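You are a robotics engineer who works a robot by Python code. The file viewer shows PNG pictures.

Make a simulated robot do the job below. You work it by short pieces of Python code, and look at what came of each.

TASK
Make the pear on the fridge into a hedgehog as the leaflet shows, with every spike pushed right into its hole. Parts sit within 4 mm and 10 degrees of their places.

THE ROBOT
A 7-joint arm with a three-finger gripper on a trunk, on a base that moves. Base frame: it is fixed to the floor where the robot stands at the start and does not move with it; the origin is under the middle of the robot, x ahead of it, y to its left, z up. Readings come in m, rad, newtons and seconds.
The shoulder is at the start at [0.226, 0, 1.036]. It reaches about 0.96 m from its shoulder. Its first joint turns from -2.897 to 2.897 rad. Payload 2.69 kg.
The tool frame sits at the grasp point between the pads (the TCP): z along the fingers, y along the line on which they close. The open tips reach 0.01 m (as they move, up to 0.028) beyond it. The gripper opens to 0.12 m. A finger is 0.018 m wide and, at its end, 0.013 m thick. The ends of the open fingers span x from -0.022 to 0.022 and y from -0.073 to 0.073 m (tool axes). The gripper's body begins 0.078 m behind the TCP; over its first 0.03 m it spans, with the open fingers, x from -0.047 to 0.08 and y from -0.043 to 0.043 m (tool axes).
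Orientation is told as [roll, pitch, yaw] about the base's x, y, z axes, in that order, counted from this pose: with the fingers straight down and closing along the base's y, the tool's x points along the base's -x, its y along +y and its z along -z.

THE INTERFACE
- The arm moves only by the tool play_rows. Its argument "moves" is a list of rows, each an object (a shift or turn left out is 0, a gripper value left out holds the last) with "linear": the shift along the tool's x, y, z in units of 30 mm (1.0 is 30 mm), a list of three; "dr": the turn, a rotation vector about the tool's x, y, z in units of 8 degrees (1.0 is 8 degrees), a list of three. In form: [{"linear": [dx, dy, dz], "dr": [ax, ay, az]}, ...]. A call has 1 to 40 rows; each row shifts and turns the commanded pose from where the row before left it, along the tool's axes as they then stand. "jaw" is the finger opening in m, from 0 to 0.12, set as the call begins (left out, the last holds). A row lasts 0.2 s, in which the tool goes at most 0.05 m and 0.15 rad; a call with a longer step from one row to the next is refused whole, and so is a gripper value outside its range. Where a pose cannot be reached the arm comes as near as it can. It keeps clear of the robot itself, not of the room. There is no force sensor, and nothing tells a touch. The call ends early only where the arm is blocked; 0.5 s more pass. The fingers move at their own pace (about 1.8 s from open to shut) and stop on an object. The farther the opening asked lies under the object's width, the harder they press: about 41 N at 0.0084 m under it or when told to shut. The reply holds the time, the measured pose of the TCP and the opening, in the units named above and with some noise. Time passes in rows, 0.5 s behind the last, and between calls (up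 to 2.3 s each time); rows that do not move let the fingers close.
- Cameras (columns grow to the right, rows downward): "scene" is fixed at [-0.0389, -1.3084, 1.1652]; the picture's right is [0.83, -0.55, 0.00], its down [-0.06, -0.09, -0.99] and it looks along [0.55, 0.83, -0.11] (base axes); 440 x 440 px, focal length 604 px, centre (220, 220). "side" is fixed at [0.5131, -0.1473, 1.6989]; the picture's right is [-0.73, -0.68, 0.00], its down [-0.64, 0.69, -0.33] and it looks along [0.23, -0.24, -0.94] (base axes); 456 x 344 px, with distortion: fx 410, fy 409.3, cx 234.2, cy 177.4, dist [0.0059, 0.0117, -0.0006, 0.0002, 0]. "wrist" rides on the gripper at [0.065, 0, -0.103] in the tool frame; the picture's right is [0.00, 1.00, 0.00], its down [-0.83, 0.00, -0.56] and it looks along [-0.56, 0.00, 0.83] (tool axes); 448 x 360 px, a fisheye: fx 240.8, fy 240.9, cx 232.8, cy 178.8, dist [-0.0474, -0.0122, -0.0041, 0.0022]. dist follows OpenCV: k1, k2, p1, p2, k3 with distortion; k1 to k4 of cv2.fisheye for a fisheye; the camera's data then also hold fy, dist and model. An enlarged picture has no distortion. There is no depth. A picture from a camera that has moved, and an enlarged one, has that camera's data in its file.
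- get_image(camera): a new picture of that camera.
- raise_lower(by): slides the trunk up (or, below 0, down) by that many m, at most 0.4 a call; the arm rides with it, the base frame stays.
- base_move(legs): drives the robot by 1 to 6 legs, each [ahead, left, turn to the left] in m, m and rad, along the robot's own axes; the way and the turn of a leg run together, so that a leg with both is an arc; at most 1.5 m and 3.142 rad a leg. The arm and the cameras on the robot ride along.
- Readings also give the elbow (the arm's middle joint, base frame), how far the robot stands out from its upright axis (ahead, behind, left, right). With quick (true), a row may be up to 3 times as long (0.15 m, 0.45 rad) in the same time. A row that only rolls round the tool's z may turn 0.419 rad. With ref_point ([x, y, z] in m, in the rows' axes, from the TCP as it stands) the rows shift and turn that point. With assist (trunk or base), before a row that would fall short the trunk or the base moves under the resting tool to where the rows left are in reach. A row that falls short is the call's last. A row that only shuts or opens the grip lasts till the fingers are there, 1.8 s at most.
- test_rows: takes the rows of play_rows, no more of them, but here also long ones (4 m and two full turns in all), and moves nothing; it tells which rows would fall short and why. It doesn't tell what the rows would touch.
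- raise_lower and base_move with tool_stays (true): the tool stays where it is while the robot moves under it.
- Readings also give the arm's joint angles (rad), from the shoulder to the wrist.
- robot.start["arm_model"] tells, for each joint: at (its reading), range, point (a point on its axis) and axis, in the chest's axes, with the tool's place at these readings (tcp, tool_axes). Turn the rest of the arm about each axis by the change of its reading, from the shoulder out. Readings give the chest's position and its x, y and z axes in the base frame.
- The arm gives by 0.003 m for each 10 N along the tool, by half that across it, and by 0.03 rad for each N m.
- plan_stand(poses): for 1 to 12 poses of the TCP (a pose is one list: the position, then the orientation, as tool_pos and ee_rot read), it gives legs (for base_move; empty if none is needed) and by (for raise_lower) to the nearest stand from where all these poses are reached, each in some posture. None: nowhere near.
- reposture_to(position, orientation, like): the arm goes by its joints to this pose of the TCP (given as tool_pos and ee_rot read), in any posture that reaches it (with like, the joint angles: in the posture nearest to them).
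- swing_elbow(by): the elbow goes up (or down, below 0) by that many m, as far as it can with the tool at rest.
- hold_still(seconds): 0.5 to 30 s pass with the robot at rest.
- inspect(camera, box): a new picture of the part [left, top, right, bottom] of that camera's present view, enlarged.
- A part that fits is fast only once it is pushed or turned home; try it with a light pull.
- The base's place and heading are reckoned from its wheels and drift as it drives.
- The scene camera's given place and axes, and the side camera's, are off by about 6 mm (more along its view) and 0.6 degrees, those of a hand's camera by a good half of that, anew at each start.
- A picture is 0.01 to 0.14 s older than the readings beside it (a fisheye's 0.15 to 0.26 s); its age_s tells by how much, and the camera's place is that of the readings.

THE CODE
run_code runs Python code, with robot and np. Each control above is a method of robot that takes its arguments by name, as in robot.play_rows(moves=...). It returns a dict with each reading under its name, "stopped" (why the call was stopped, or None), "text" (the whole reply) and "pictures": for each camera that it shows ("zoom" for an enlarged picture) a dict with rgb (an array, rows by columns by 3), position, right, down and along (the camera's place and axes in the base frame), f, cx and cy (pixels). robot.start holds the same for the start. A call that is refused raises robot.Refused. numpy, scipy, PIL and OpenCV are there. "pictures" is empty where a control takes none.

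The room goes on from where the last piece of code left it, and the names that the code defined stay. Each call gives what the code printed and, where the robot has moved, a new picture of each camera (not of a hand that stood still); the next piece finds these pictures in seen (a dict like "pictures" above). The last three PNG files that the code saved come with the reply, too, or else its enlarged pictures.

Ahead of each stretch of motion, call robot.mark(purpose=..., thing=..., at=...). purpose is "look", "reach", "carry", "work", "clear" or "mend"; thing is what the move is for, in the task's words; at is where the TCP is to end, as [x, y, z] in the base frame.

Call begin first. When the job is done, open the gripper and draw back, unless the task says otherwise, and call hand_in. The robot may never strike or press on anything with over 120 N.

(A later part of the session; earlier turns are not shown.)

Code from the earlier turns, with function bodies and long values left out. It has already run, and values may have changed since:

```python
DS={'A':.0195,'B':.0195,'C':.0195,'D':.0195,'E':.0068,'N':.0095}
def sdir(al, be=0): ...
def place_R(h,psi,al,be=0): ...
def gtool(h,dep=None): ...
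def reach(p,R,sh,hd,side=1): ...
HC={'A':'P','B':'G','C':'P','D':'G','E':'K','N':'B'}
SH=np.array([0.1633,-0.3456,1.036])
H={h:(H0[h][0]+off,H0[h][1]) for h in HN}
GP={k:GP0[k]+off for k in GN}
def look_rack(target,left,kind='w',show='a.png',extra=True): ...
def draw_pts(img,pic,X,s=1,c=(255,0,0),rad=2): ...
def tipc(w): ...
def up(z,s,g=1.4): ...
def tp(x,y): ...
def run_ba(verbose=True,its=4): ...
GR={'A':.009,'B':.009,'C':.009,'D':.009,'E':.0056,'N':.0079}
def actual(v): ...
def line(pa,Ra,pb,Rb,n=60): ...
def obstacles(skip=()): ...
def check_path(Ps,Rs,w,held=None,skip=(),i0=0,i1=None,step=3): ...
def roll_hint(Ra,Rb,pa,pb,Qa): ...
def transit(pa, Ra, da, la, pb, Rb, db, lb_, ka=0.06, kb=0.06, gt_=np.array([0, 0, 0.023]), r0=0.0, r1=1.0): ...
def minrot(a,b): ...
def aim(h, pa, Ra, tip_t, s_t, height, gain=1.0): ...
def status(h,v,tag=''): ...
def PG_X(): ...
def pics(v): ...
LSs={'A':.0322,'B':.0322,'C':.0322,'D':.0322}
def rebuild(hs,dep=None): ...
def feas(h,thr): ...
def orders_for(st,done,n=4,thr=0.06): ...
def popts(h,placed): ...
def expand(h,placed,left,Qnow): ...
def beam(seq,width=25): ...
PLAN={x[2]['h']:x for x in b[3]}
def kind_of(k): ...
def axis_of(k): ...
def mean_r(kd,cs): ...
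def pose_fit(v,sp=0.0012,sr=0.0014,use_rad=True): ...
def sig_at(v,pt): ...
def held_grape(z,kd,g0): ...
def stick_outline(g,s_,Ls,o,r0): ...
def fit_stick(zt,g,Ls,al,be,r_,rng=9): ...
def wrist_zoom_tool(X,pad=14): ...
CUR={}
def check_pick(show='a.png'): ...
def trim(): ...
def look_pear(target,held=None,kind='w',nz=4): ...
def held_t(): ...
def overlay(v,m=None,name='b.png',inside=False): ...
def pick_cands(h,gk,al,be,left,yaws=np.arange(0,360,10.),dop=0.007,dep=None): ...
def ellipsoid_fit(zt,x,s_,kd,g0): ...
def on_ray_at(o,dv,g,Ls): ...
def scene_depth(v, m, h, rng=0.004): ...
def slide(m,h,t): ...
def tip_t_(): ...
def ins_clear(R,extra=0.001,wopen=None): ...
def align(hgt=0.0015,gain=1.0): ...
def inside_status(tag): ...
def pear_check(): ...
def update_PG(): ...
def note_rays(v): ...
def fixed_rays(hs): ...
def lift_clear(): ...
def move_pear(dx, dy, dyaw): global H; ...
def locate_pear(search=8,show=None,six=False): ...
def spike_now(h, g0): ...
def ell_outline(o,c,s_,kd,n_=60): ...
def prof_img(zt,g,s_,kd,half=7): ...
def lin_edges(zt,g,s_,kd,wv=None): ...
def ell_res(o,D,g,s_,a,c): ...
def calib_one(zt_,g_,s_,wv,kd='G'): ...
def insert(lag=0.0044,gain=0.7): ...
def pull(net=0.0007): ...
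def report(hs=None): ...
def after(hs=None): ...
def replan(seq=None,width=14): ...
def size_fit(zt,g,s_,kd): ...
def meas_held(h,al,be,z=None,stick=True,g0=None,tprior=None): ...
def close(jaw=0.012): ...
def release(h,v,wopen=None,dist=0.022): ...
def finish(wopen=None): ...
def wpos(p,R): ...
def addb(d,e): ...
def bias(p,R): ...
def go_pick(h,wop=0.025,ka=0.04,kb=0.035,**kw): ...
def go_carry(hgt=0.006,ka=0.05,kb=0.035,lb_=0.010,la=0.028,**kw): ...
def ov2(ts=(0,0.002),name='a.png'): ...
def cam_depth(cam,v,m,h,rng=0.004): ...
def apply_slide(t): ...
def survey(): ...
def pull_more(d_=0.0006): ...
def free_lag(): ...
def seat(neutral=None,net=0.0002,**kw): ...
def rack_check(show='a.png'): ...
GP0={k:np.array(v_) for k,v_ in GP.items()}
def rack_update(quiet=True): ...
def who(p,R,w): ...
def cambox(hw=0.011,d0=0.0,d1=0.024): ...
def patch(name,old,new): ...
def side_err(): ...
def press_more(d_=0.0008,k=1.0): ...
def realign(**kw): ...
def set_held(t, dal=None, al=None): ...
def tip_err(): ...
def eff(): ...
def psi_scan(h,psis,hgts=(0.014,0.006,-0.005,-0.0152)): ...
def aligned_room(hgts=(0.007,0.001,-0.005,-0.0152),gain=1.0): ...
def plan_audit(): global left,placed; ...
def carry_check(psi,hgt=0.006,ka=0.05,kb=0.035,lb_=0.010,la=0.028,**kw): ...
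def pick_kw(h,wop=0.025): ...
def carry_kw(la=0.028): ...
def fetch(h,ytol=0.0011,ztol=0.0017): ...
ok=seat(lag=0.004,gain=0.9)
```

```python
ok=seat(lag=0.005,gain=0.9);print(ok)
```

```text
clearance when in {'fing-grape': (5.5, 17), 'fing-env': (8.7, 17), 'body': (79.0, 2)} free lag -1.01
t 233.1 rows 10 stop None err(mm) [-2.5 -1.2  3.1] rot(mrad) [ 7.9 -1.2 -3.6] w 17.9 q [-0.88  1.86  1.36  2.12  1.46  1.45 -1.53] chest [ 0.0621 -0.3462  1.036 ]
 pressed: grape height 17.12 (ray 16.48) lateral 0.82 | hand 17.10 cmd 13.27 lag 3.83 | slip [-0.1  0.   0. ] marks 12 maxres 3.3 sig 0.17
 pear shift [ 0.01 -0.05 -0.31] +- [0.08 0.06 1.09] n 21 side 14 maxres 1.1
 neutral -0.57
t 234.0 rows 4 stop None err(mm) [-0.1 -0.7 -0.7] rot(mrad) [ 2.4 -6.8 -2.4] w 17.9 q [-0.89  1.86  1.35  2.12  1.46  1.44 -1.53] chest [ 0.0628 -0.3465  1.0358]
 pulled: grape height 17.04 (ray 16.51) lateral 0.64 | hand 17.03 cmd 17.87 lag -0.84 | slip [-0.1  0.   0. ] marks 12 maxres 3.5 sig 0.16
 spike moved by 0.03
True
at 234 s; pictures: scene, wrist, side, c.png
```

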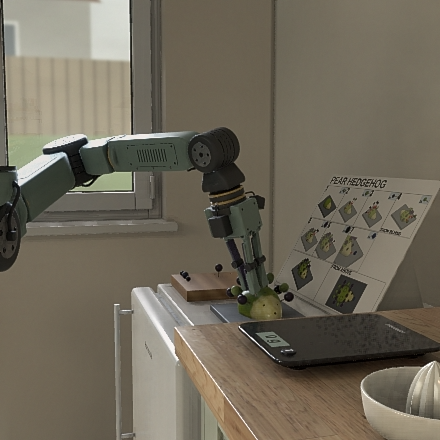

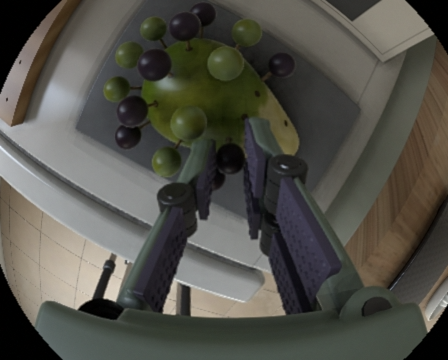

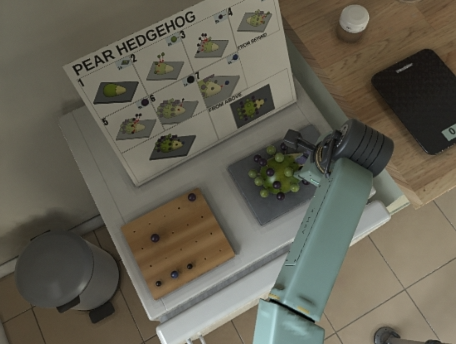

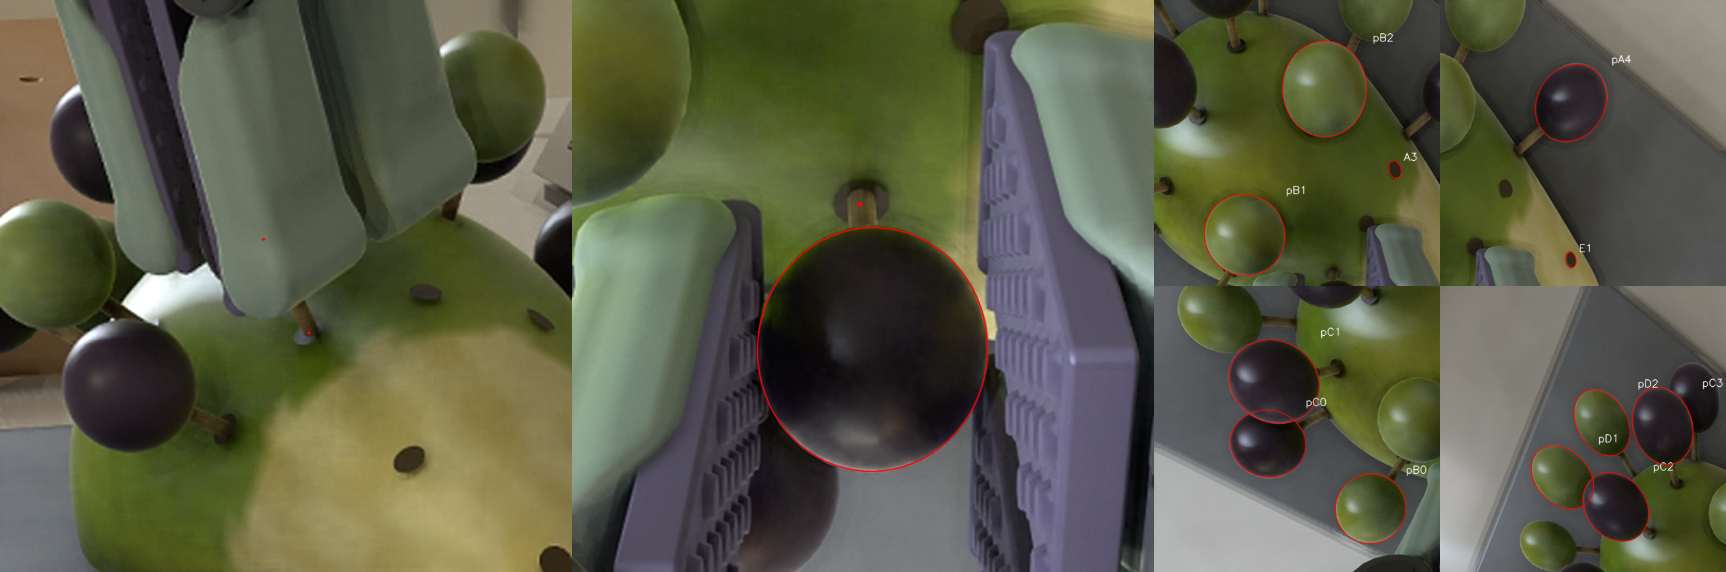

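```python
finish(); rack_update(); e=fetch('A3',ytol=0.001)
```

```text
release open 25.0 f 0.00 {'fing-grape': (3.7, 0), 'fing-env': (8.6, 0), 'body': (79.0, 5)} own 3.4
t 235.6 rows 5 stop None err(mm) [-1.7 -0.6  0.1] rot(mrad) [ 2.4 -6.8 -2.4] w 25.0 q [-0.9   1.89  1.3   2.12  1.42  1.47 -1.52] chest [ 0.0625 -0.3463  1.0359]
 rack: {} unseen []
 reach arc (9, {'ka': 0.04, 'kb': 0.035})
A3 g23 reach {'fing-grape': (9.1, 0), 'fing-env': (13.0, 257), 'body': (79.0, 48)} bias [ 0.2 -1.7  0.3]
t 238.7 rows 15 stop None err(mm) [ 0.  -0.4  1.8] rot(mrad) [ 2.3 -4.5 -5.5] w 25.0 q [-0.9   1.81  1.58  1.27  1.47  1.75 -0.74] chest [ 0.0636 -0.3469  1.0377]
 grape in tool [ 1.09  0.48 24.54] +-0.12 n 3 maxres 0.2 act-cmd [-0.88 -2.32  1.77]
 pear shift [ 0.03 -0.03 -0.44] +- [0.07 0.05 1.  ] n 30 side 18 maxres 1.3
  A1 height 17.92 sag -0.05 side 0.20 rays 3
t 239.8 rows 1 stop None err(mm) [-0.1 -0.4  1.8] rot(mrad) [ 2.3 -4.5 -5.5] w 17.0 q [-0.9   1.81  1.58  1.27  1.47  1.75 -0.74] chest [ 0.0636 -0.347   1.0377]
 closed: g by plane [ 0.85  0.45 24.55] size-plane 1.32
 carry arc (10, {'ka': 0.06, 'kb': 0.066, 'lb_': 0.013, 'la': 0.028})
A3 carry {'fing-grape': (19.1, 257), 'fing-env': (22.4, 9), 'body': (36.3, 225), 'spike-grape': (15.3, 186), 'spike-env(mid)': (31.9, 210)} expect [-1.1 10.6] bias [-0.6 -0.8  0. ]
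t 243.3 rows 17 stop None err(mm) [-1.9 -0.5  0.8] rot(mrad) [ 2.9 -1.6 -3.8] w 17.0 q [-0.13  2.05  1.97  1.18  1.09  1.98  0.09] chest [ 0.0637 -0.3469  1.038 ]
 g moved [-0.04  0.11  0.02] size-prior 0.13  | scene 1.4 vis 22 q 1.62 sens 0.33 | side 0.9 vis 22 q 1.21 sens 0.13 -> slide 0.56
 held g [ 0.55  0.56 25.06] al,be [-2.2 10.7]  tip height 6.20 lateral(tool) [-2.41  0.27 -0.09] |2.43| angle 1.2
 marks 8 of 9 maxres 2.5 sig 0.23 act-cmd [-1.4  -0.45  1.43]
 to correct 1.80
at 243 s; pictures: scene, wrist, side, a.png, b.png
```

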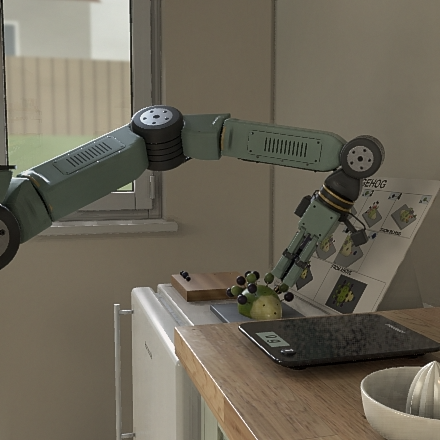

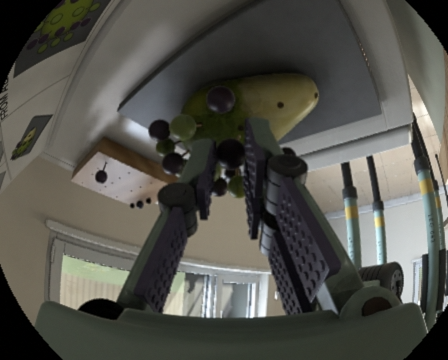

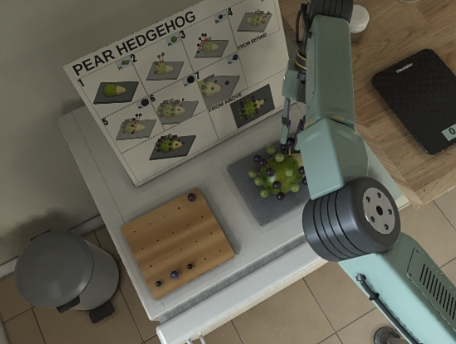

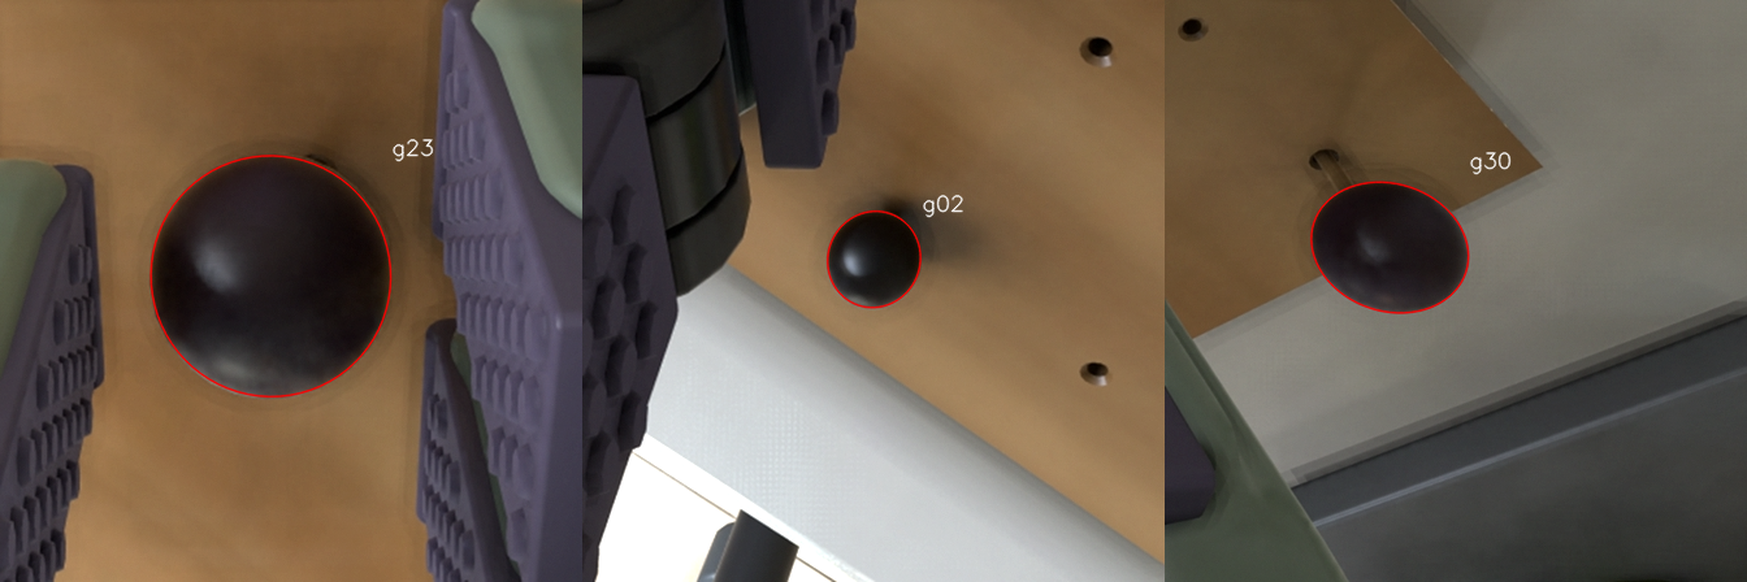

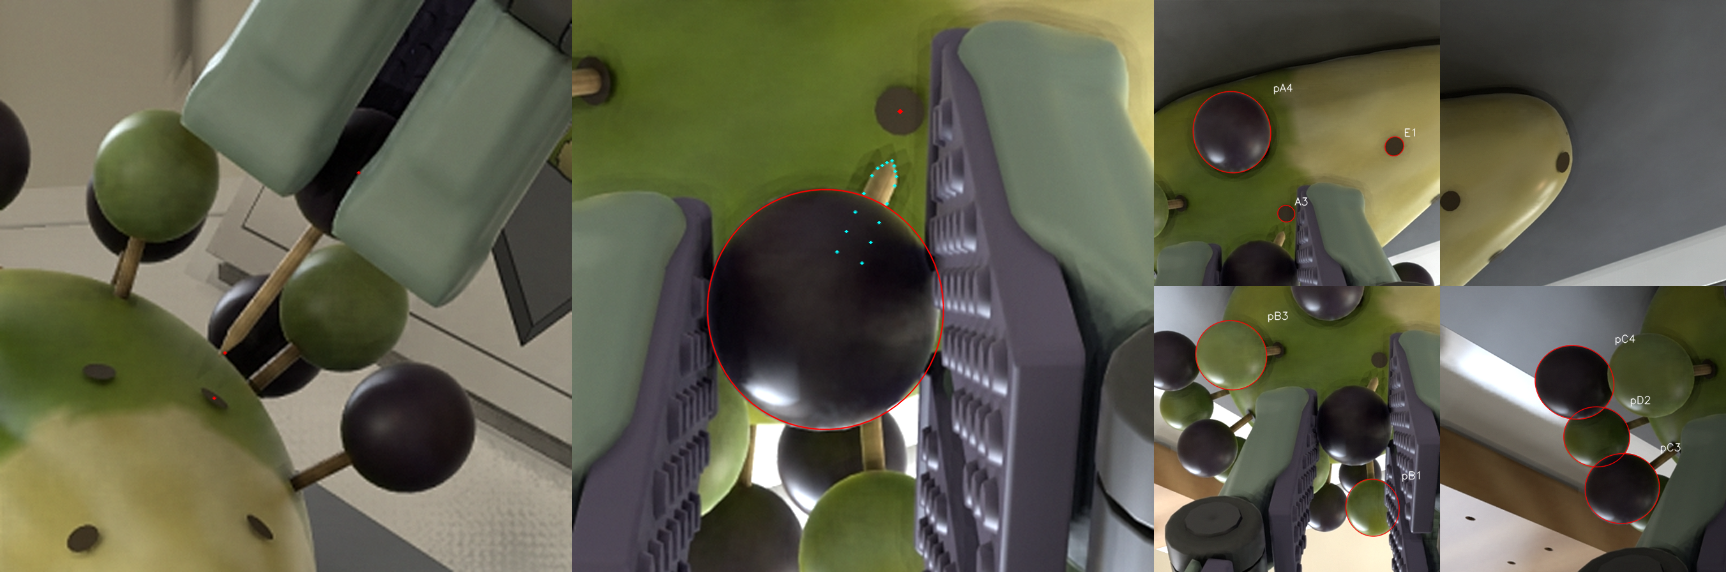

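```python
note_rays(CUR['v']);realign(hgt=0.002)
```

```text
clearance when in {'fing-grape': (6.5, 17), 'fing-env': (13.9, 17), 'body': (38.5, 0)}
t 244.4 rows 5 stop None err(mm) [-1.2 -0.7  1.9] rot(mrad) [ 3.5  3.1 -9.5] w 17.0 q [-0.15  2.05  1.96  1.21  1.09  1.96  0.08] chest [ 0.0637 -0.347   1.038 ]
 g moved [-0.14 -0.12  0.21] size-prior 1.01  | scene 0.8 vis 22 q 1.52 sens 0.33 | side 0.9 vis 22 q 1.28 sens 0.14 -> slide 0.32
 held g [ 0.26  0.43 25.56] al,be [-2.1 11.1]  tip height 1.93 lateral(tool) [-1.51 -0.54  0.05] |1.60| angle 0.4
 marks 7 of 8 maxres 2.1 sig 0.22 act-cmd [-0.94  0.16  1.98]
 to correct 0.70
at 244 s; pictures: scene, wrist, side, b.png
```

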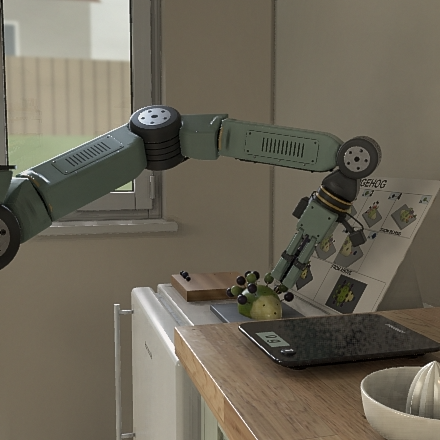

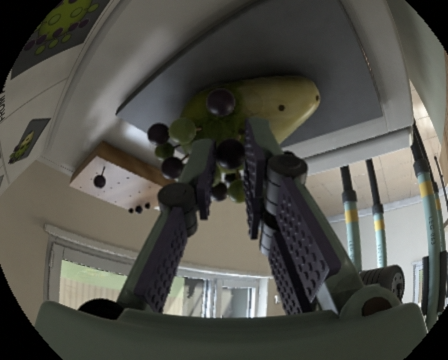

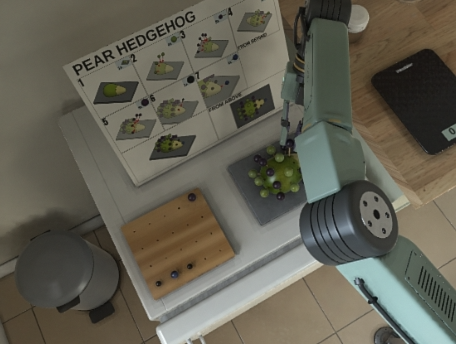

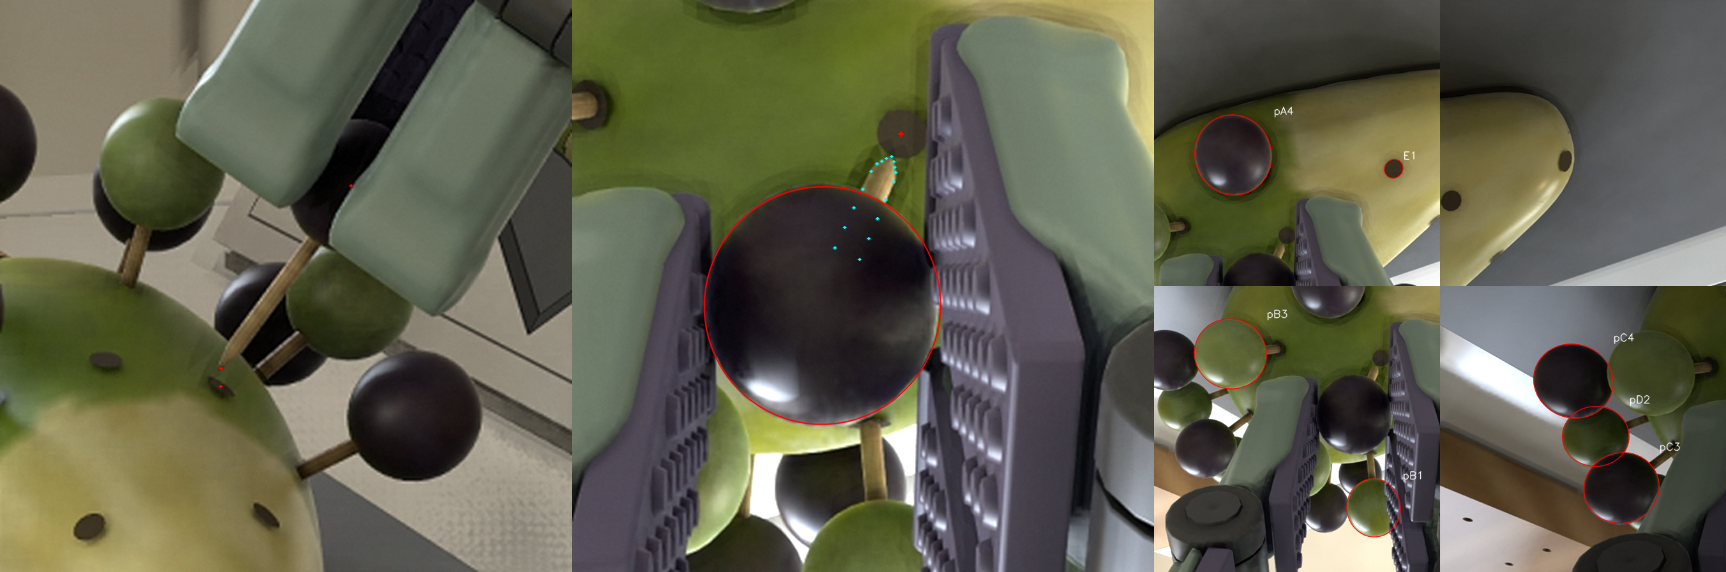

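```python
CUR['errs']=CUR['errs']*2+[CUR['errs'][-1]];ok=seat(lag=0.005,gain=0.9);print(ok)
```

```text
clearance when in {'fing-grape': (6.5, 17), 'fing-env': (14.0, 17), 'body': (38.8, 0)} free lag 1.22
t 246.5 rows 10 stop None err(mm) [ 0.5 -2.5  5.2] rot(mrad) [ 8.  -3.3 -7. ] w 17.0 q [-0.18  2.05  1.96  1.28  1.09  1.92  0.04] chest [ 0.0633 -0.3471  1.0382]
 pressed: grape height 16.89 (ray 16.77) lateral 0.17 | hand 17.04 cmd 11.76 lag 5.28 | slip [ 0.  -0.1  0.2] marks 6 maxres 2.4 sig 0.22
 pear shift [ 0.   -0.   -0.02] +- [0.08 0.08 1.13] n 20 side 12 maxres 0.9
 neutral 0.94
t 247.4 rows 4 stop None err(mm) [-0.6 -0.4  0.1] rot(mrad) [13.   0.1 -6. ] w 17.0 q [-0.17  2.04  1.96  1.26  1.09  1.93  0.05] chest [ 0.0635 -0.3467  1.0379]
 pulled: grape height 16.80 (ray 15.73) lateral 0.59 | hand 16.92 cmd 16.30 lag 0.62 | slip [-0.  -0.1  0.1] marks 6 maxres 2.6 sig 0.22
 spike moved by -1.04
True
at 247 s; pictures: scene, wrist, side, c.png
```

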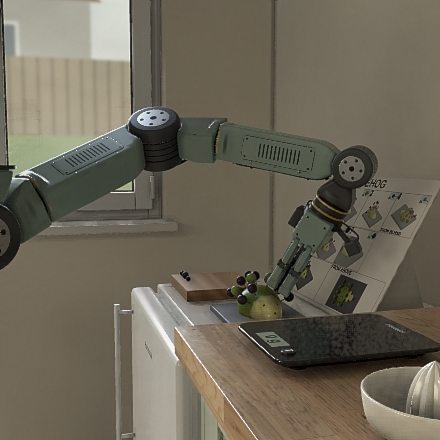

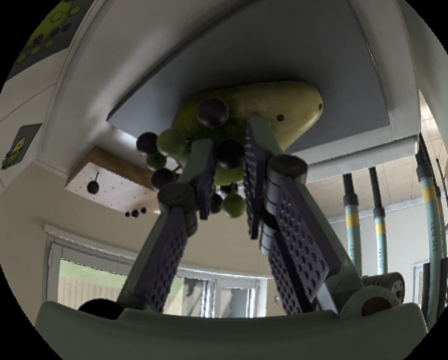

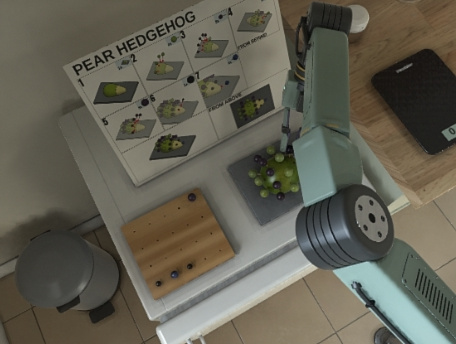

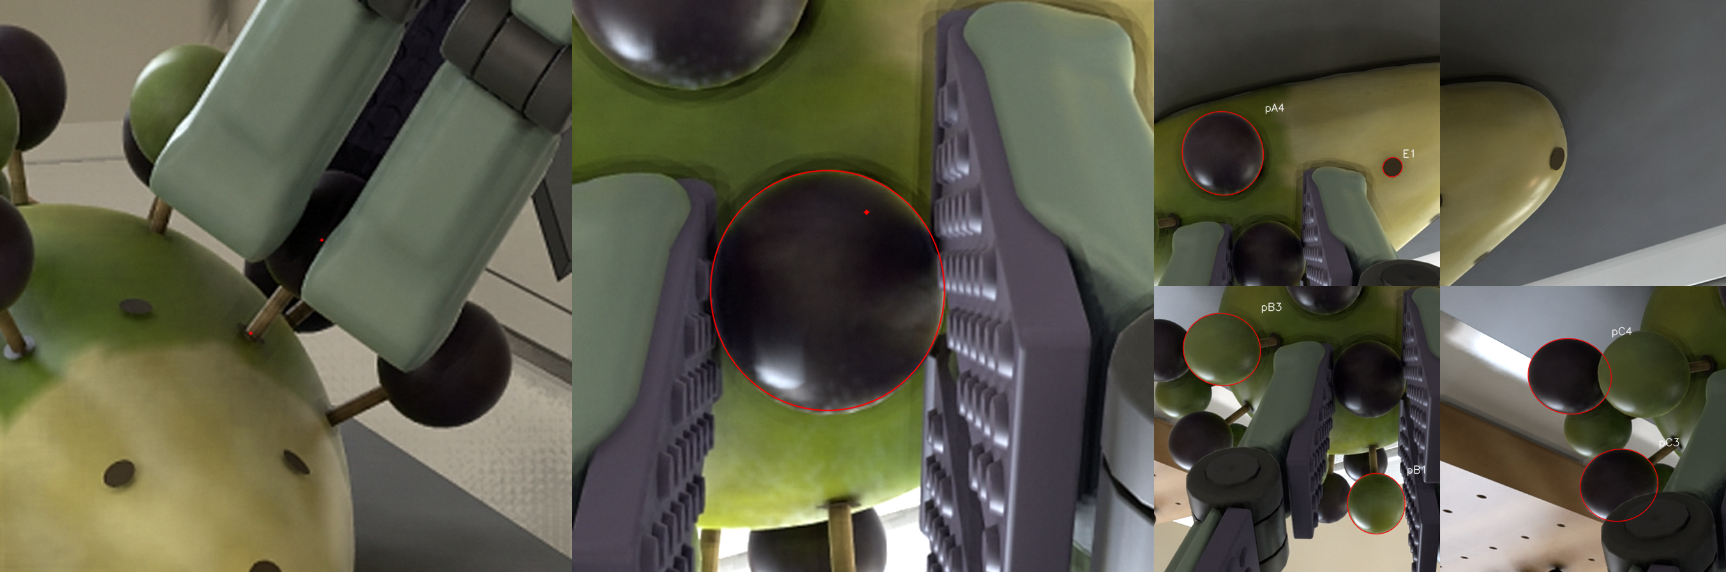

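```python
finish(); rack_update()
def opt_scan(h,psis,als,bes,dep=None,top=14,w=None,Ls=None):
    n=H[h][1];g=gtool(h,dep or 0.0045);Ls=Ls or LSs[h[0]];w=w or 2*GR[h[0]]-0.001;out=[]
    for psi in psis:
        for al in als:
            for be in bes:
                R=place_R(h,*np.radians([psi,al,be]));Ps=np.array([H[h][0]+n*t-R@g for t in (Ls+0.012,DS[h[0]]+0.008,DS[h[0]]-0.0005)])
                ck=check_path(Ps,np.tile(R,(3,1,1)),w,step=1)
                if ck['body'][0]<16 or ck['fing-env'][0]<2 or ck['fing-grape'][0]<1: continue
                m_=reach(Ps,np.tile(R,(3,1,1)),SH,0.0)[0].min()
                if m_>0.04: out.append((ck['fing-grape'][0],psi,al,be,ck['fing-env'][0],ck['body'][0],round(m_,2)))
    return sorted(out,reverse=True)[:top]
for o in opt_scan('A2',range(0,360,5),(0,10,15,20,25,30,35,40),(-10,-5,0,5,10),top=25): print(o)
```

```text
release open 25.0 f 0.00 {'fing-grape': (5.1, 0), 'fing-env': (13.8, 0), 'body': (38.1, 0)} own 3.2
t 249.1 rows 5 stop None err(mm) [-1.4 -1.2  0.3] rot(mrad) [ 1.8 -1.4 -6.9] w 25.0 q [-0.14  2.05  1.95  1.21  1.09  1.96  0.07] chest [ 0.0637 -0.347   1.038 ]
 rack: {} unseen []
(3.8, 75, 25, -10, 6.3, 50.4, np.float64(0.06))
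(3.8, 70, 25, -10, 7.0, 50.1, np.float64(0.04))
(3.7, 65, 25, -10, 7.3, 50.8, np.float64(0.05))
(3.5, 60, 25, -10, 7.8, 52.4, np.float64(0.04))
(3.2, 75, 25, -5, 8.1, 52.2, np.float64(0.05))
(3.0, 80, 25, -10, 6.0, 51.5, np.float64(0.08))
(2.8, 80, 25, -5, 7.9, 53.0, np.float64(0.06))
(2.3, 80, 20, -10, 6.5, 61.7, np.float64(0.1))
(2.1, 75, 20, -10, 7.3, 60.4, np.float64(0.09))
(2.1, 70, 20, -10, 7.7, 59.9, np.float64(0.09))
(2.1, 65, 20, -10, 7.9, 60.3, np.float64(0.08))
(2.0, 60, 20, -10, 8.4, 61.6, np.float64(0.06))
(1.9, 55, 20, -10, 9.0, 63.7, np.float64(0.06))
(1.8, 80, 20, -5, 8.5, 63.3, np.float64(0.09))
(1.6, 50, 20, -10, 9.7, 66.7, np.float64(0.06))
(1.5, 85, 20, -10, 6.4, 63.9, np.float64(0.13))
(1.5, 75, 20, -5, 9.2, 62.4, np.float64(0.09))
(1.4, 270, 20, 0, 8.5, 79.6, np.float64(0.3))
(1.4, 270, 15, 0, 10.1, 79.7, np.float64(0.28))
(1.4, 235, 20, -10, 7.5, 79.0, np.float64(0.21))
(1.4, 85, 25, -10, 5.9, 53.6, np.float64(0.08))
(1.3, 270, 25, 0, 6.9, 79.5, np.float64(0.31))
(1.3, 270, 10, 0, 11.3, 79.9, np.float64(0.24))
(1.3, 70, 20, -5, 9.4, 62.3, np.float64(0.08))
(1.3, 45, 20, -10, 10.0, 70.6, np.float64(0.06))
at 249 s; pictures: scene, wrist, side, 1354_zoom.png, 1355_zoom.png
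```

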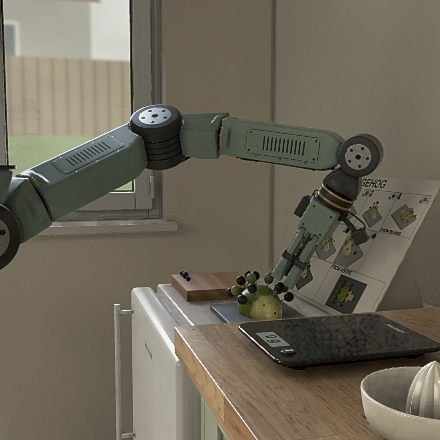

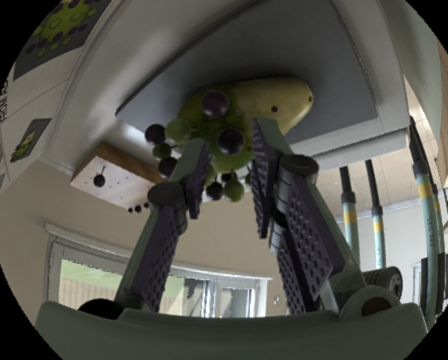

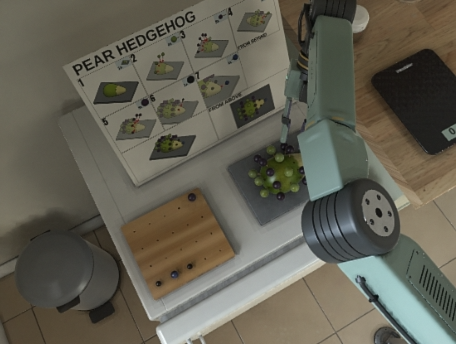

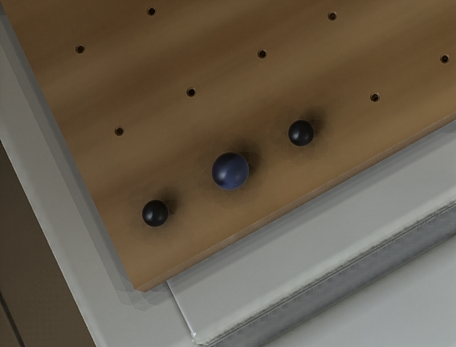

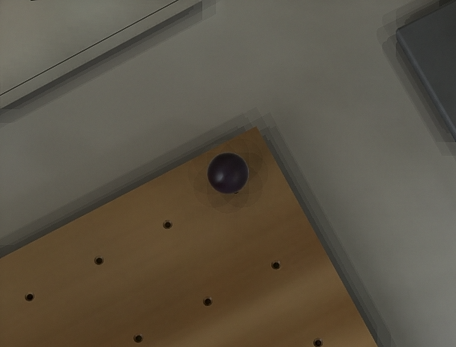

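```python
def set_plan(h,psi,al,be):
    c,pk,pl=PLAN[h];pk=dict(pk);pl=dict(pl);pk['R']=minrot(pk['R']@sdir(*np.radians([al,be])),np.array([0,0,-1.]))@pk['R'];pl['par']=(float(psi),float(al),float(be));PLAN[h]=(c,pk,pl)
    g=gtool(h,0.0045 if HC[h[0]] in 'PG' else 0.003);p=GP[pk['g']]-pk['R']@g;print('pick reach',reach(p[None],pk['R'][None],SH,0.0),check_path(p[None],pk['R'][None],0.025,skip=(pk['g'],),step=1))
set_plan('A2',75,24,-8);print((GP['g30']-GP0['g30'])@PLAN['A2'][1]['R']*1000)
e=fetch('A2',ytol=0.0008)
```

```text
pick reach (array([0.174]), array([[-0.4694,  1.9682,  1.9983,  1.0433,  1.1993,  1.8331,  0.7852]])) {'fing-grape': (86.4, 0), 'fing-env': (10.5, 0), 'body': (27.7, 0)}
[-0.1032  0.0087  0.0473]
 reach arc (9, {'ka': 0.04, 'kb': 0.035})
A2 g30 reach {'fing-grape': (12.2, 0), 'fing-env': (10.5, 257), 'body': (27.7, 257)} bias [-0.5 -2.   0.5]
t 251.9 rows 13 stop None err(mm) [-1.2 -1.7  2.6] rot(mrad) [5.6 0.3 1.3] w 25.0 q [-0.48  1.95  1.96  1.04  1.23  1.86  0.78] chest [ 0.0621 -0.3454  1.035 ]
 grape in tool [ 1.39 -0.39 24.33] +-0.63 n 2 maxres 0.3 act-cmd [-1.27 -1.71  2.35]
 pear shift [ 0.02 -0.02 -0.26] +- [0.08 0.06 1.04] n 29 side 18 maxres 1.6
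  A3 height 17.64 sag 0.09 side -0.67 rays 3
t 252.6 rows 3 stop None err(mm) [-1.8  0.   1.6] rot(mrad) [5.6 0.3 1.3] w 25.0 q [-0.48  1.95  1.96  1.04  1.23  1.85  0.78] chest [ 0.062  -0.3454  1.035 ]
 grape in tool [ 0.3   0.38 21.97] +-0.63 n 2 maxres 0.4 act-cmd [-1.44 -1.21  1.13]
t 253.7 rows 1 stop None err(mm) [-0.3 -1.7  1.9] rot(mrad) [ 2.4 -2.7 -1.5] w 17.1 q [-0.48  1.95  1.96  1.04  1.23  1.85  0.78] chest [ 0.0622 -0.3455  1.0349]
 closed: g by plane [-0.46  0.27 22.3 ] size-plane 1.43
 carry arc (10, {'ka': 0.055, 'kb': 0.05, 'lb_': 0.012, 'la': 0.028})
A2 carry {'fing-grape': (10.0, 257), 'fing-env': (17.2, 9), 'body': (30.7, 9), 'spike-grape': (14.8, 177), 'spike-env(mid)': (28.2, 210)} expect [24.9 -8.2] bias [-1.  -0.7  0.4]
t 256.7 rows 14 stop None err(mm) [-0.9 -0.5  1.4] rot(mrad) [ 1.6 -2.1 -3.3] w 16.8 q [-0.25  2.12  1.96  1.29  0.87  1.91 -0.31] chest [ 0.0626 -0.3465  1.0353]
 g moved [-0.02  0.12  0.02] size-prior 0.10  | scene 0.8 vis 21 q 1.54 sens 0.69 | side -0.3 vis 12 q 1.07 sens 0.52 -> slide 0.59
 held g [-0.77  0.39 22.84] al,be [25.7 -3.9]  tip height 6.85 lateral(tool) [-0.37  1.36  0.38] |1.46| angle 4.2
 marks 11 of 13 maxres 2.9 sig 0.17 act-cmd [-0.99  0.13  1.78]
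 to correct 1.89
at 257 s; pictures: scene, wrist, side, a.png, b.png
```

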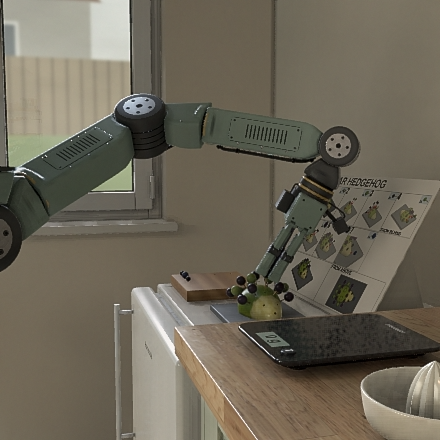

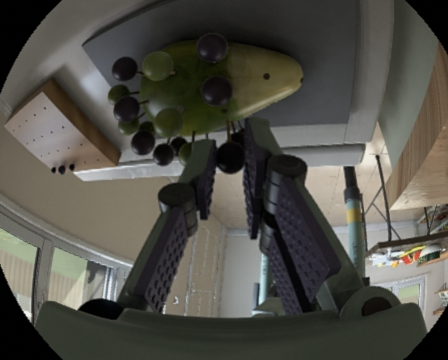

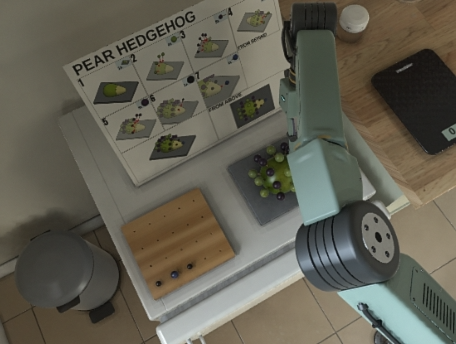

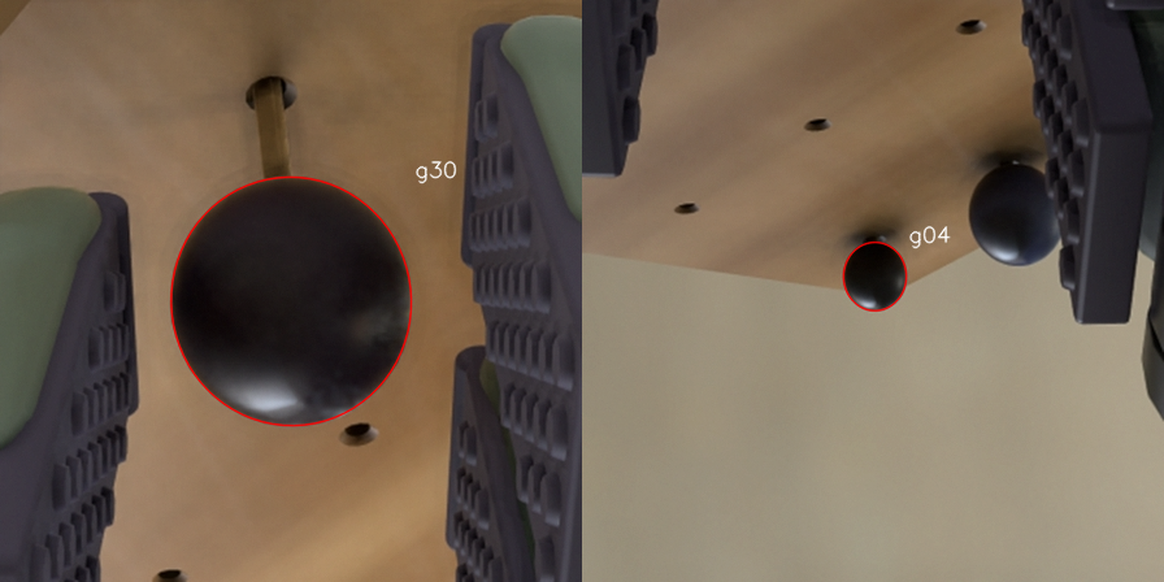

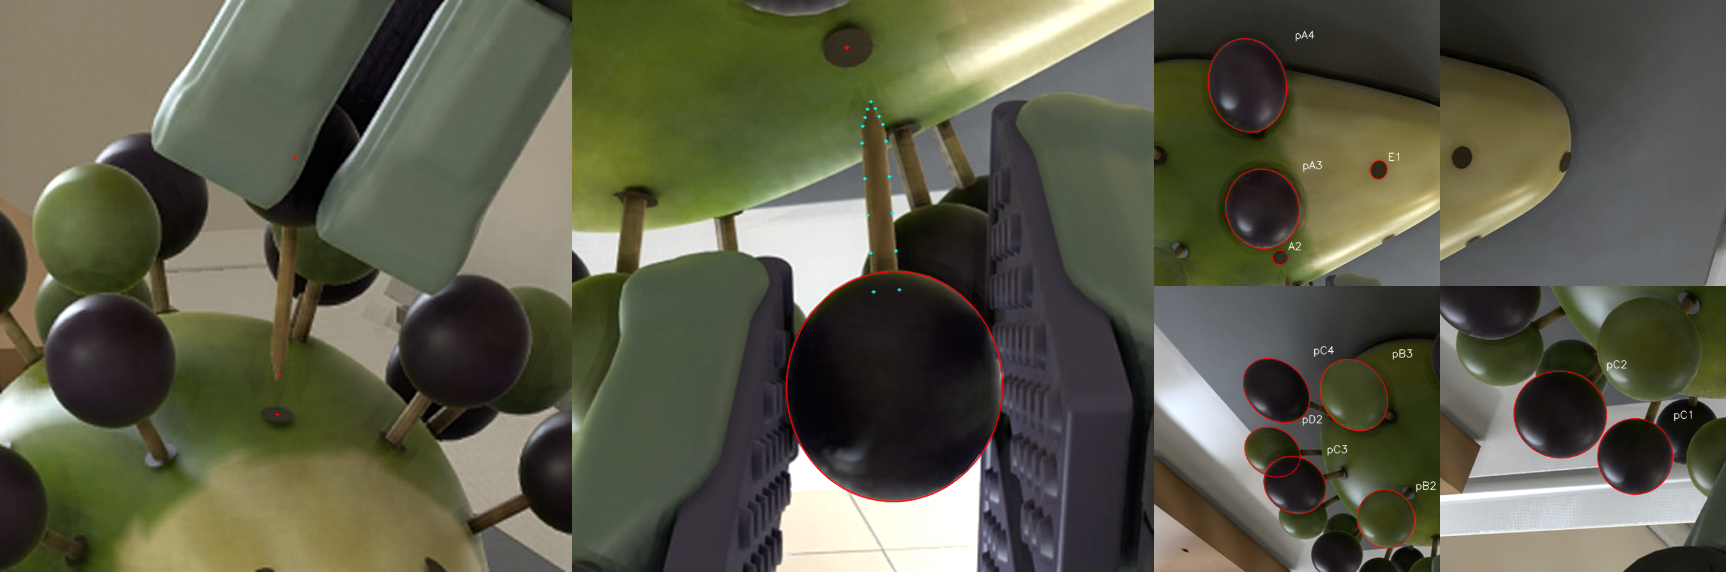

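```python
note_rays(CUR['v']);update_PG();psi_scan('A2',range(60,90,3));aligned_room((0.002,-0.0147));aligned_room((-0.0147,),0.6)
```

```text
60 nom [1.8, 7.7, 53.4] (1.8, 'A1', 1) worst [0.9, 6.5, 47.9] reach [0.07]
63 nom [2.0, 7.4, 52.1] (2.0, 'A1', 1) worst [1.1, 6.3, 46.5] reach [0.07]
66 nom [2.2, 7.7, 51.1] (2.2, 'A1', 1) worst [1.3, 6.6, 45.5] reach [0.07]
69 nom [2.4, 8.0, 50.4] (2.4, 'A1', 1) worst [1.4, 6.9, 44.8] reach [0.07]
72 nom [2.6, 7.7, 50.1] (2.6, 'A1', 1) worst [1.6, 6.9, 44.4] reach [0.07]
75 nom [2.7, 7.6, 50.1] (2.7, 'A1', 1) worst [1.7, 6.8, 44.3] reach [0.07]
78 nom [2.7, 7.5, 50.4] (2.7, 'A3', 1) worst [1.8, 6.5, 44.6] reach [0.08]
81 nom [1.4, 7.4, 51.0] (1.4, 'A3', 1) worst [1.1, 5.9, 45.3] reach [0.09]
84 nom [0.2, 7.3, 52.0] (0.2, 'A3', 1) worst [-0.1, 5.8, 46.2] reach [0.11]
87 nom [-1.1, 6.7, 52.6] (-1.1, 'A3', 1) worst [-1.4, 5.8, 46.8] reach [0.1]
0.002 [(8.0, 'B2', 0), (8.9, 'A3', 1), (14.6, 'A3', 0)] {'fing-grape': (8.0, 0), 'fing-env': (24.4, 0), 'body': (58.5, 0)}
-0.0147 [(3.2, 'A1', 1), (4.0, 'A3', 1), (4.2, 'B2', 0)] {'fing-grape': (3.2, 0), 'fing-env': (8.1, 0), 'body': (50.3, 0)}
-0.0147 [(3.2, 'A1', 1), (4.2, 'A3', 1), (4.2, 'B2', 0)] {'fing-grape': (3.2, 0), 'fing-env': (7.7, 0), 'body': (50.5, 0)}
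at 257 s; pictures: none, as the robot has not moved
```

```python
realign(hgt=0.002,gain=0.9)
```

```text
clearance when in {'fing-grape': (2.7, 17), 'fing-env': (7.6, 17), 'body': (50.1, 17)}
t 257.9 rows 6 stop None err(mm) [-0.5  0.5  0.7] rot(mrad) [-4.2  0.4 -0.1] w 16.8 q [-0.22  2.12  1.99  1.3   0.9   1.91 -0.34] chest [ 0.0628 -0.3465  1.0353]
 g moved [-0.04  0.04  0.03] size-prior 0.18  | scene -4.0 vis 21 q 1.72 sens 0.59 | side 3.9 vis 18 q 1.39 sens 0.41 -> slide 0.00
 held g [-0.81  0.43 22.86] al,be [16.8 -3.8]  tip height 0.81 lateral(tool) [-4.19 -0.26  1.98] |4.64| angle 8.8
 marks 11 of 13 maxres 1.9 sig 0.16 act-cmd [-0.32  0.37  0.27]
 to correct 4.88
at 258 s; pictures: scene, wrist, side, b.png
```

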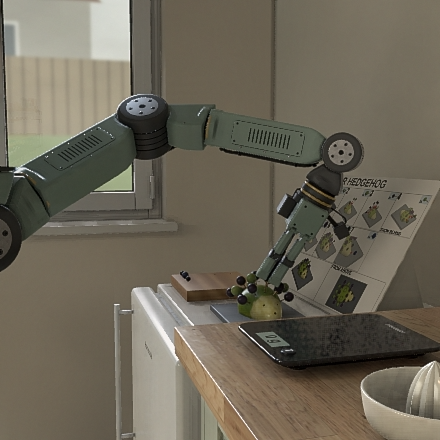

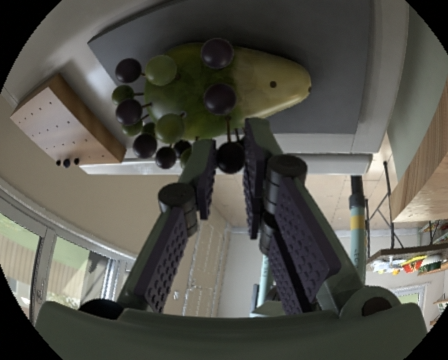

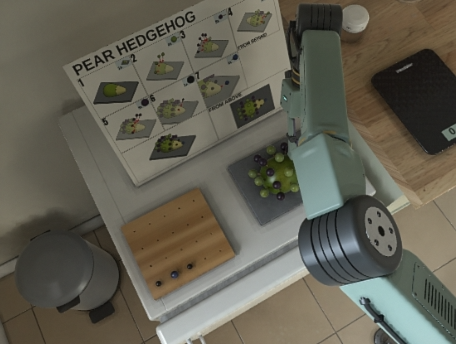

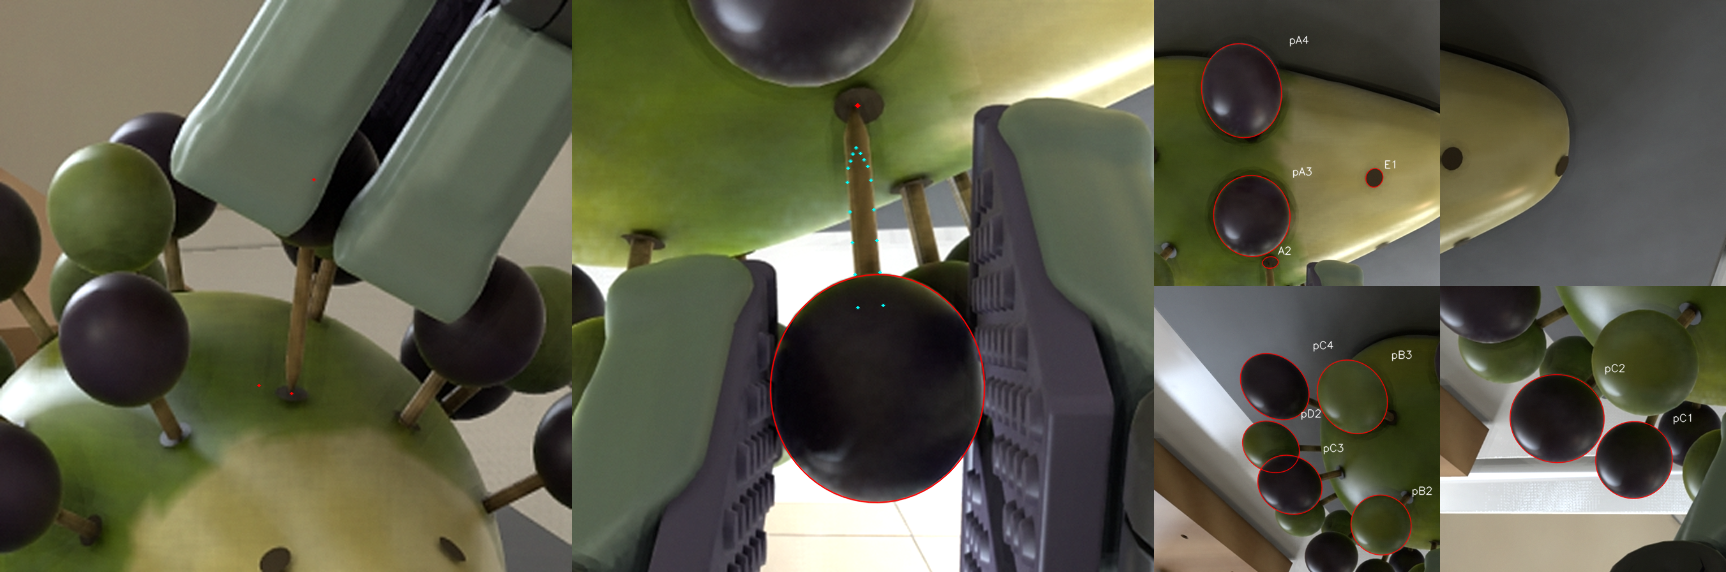

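```python
m=CUR['m'];m['s']=sdir(*np.radians([25.7,-3.9]));m['tip']=m['g']+m['s']*LSs['A'];apply_slide(0);CUR['errs'][-1]=tip_err();overlay(CUR['v'],m);ov2((0,))
```

```text
held g [-0.81  0.43 22.86] al,be [25.7 -3.9]  tip height 0.44 lateral(tool) [ 0.27 -0.3  -0.16] |0.43| angle 0.8
at 258 s; pictures: b.png, a.png
```

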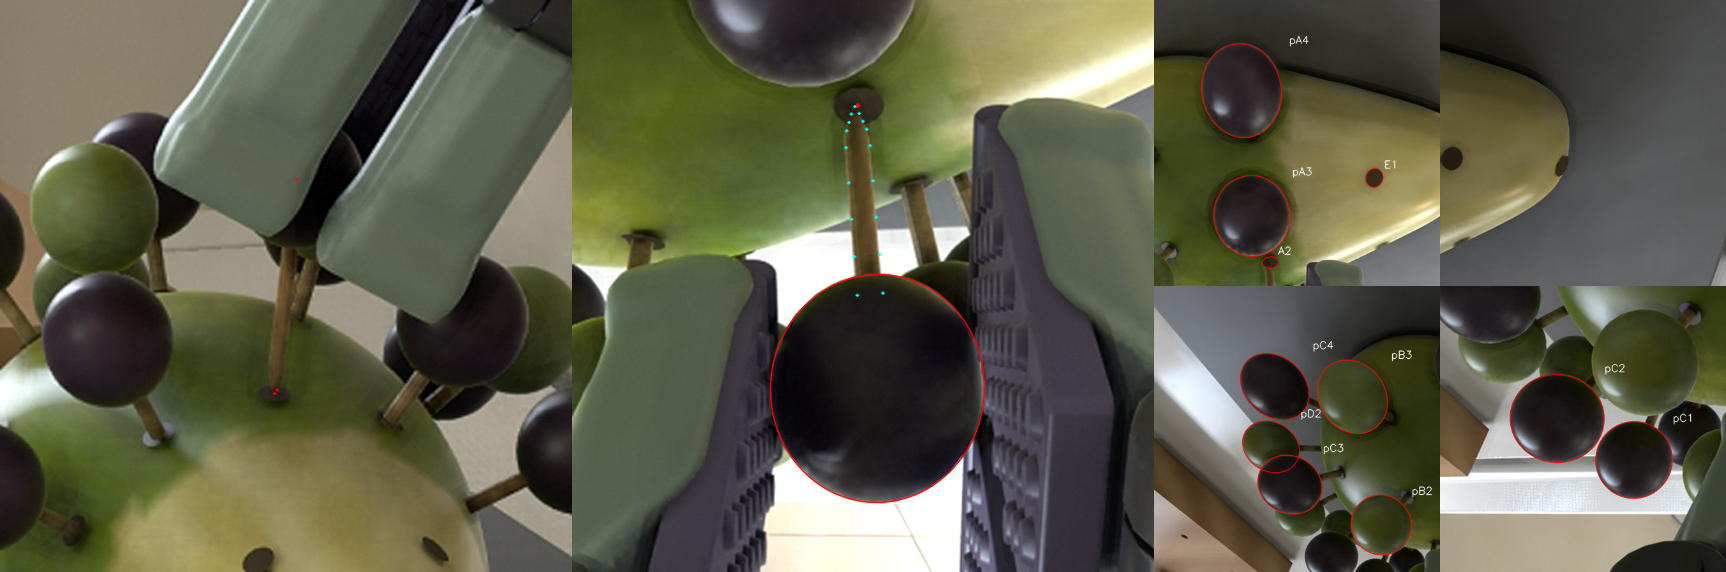

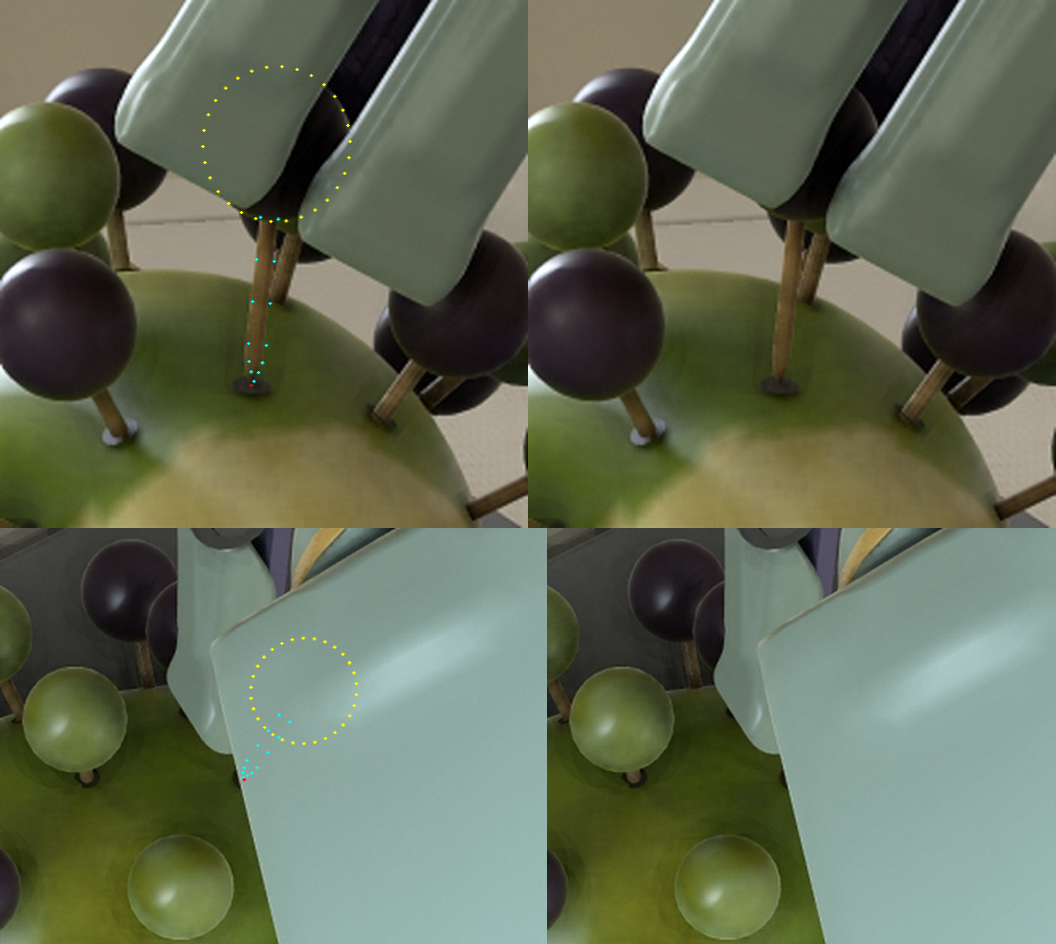

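```python
CUR['errs'].append(CUR['errs'][-1]);ok=seat(lag=0.0052,gain=0.5);print(ok)
```

```text
clearance when in {'fing-grape': (2.7, 17), 'fing-env': (7.6, 17), 'body': (50.1, 17)} free lag 0.19
t 259.8 rows 9 stop None err(mm) [-0.8 -1.7  5.6] rot(mrad) [ 8.7  2.1 -0.6] w 16.8 q [-0.22  2.1   2.    1.31  0.92  1.9  -0.35] chest [ 0.0622 -0.3478  1.0349]
 pressed: grape height 17.60 (ray 17.86) lateral 0.37 | hand 17.67 cmd 11.80 lag 5.87 | slip [-0.2 -0.   0.2] marks 8 maxres 2.1 sig 0.17
 pear shift [ 0.06  0.01 -0.44] +- [0.1  0.09 1.16] n 21 side 11 maxres 1.5
 neutral 0.70
t 260.7 rows 4 stop None err(mm) [-0.4 -0.1  0.6] rot(mrad) [1.7 0.2 0.3] w 16.8 q [-0.23  2.1   2.    1.31  0.92  1.89 -0.35] chest [ 0.0631 -0.3456  1.0344]
 pulled: grape height 17.68 (ray 18.01) lateral 0.50 | hand 17.75 cmd 17.17 lag 0.58 | slip [-0.2 -0.   0.2] marks 8 maxres 2.9 sig 0.17
 spike moved by 0.15
True
at 261 s; pictures: scene, wrist, side, c.png
```

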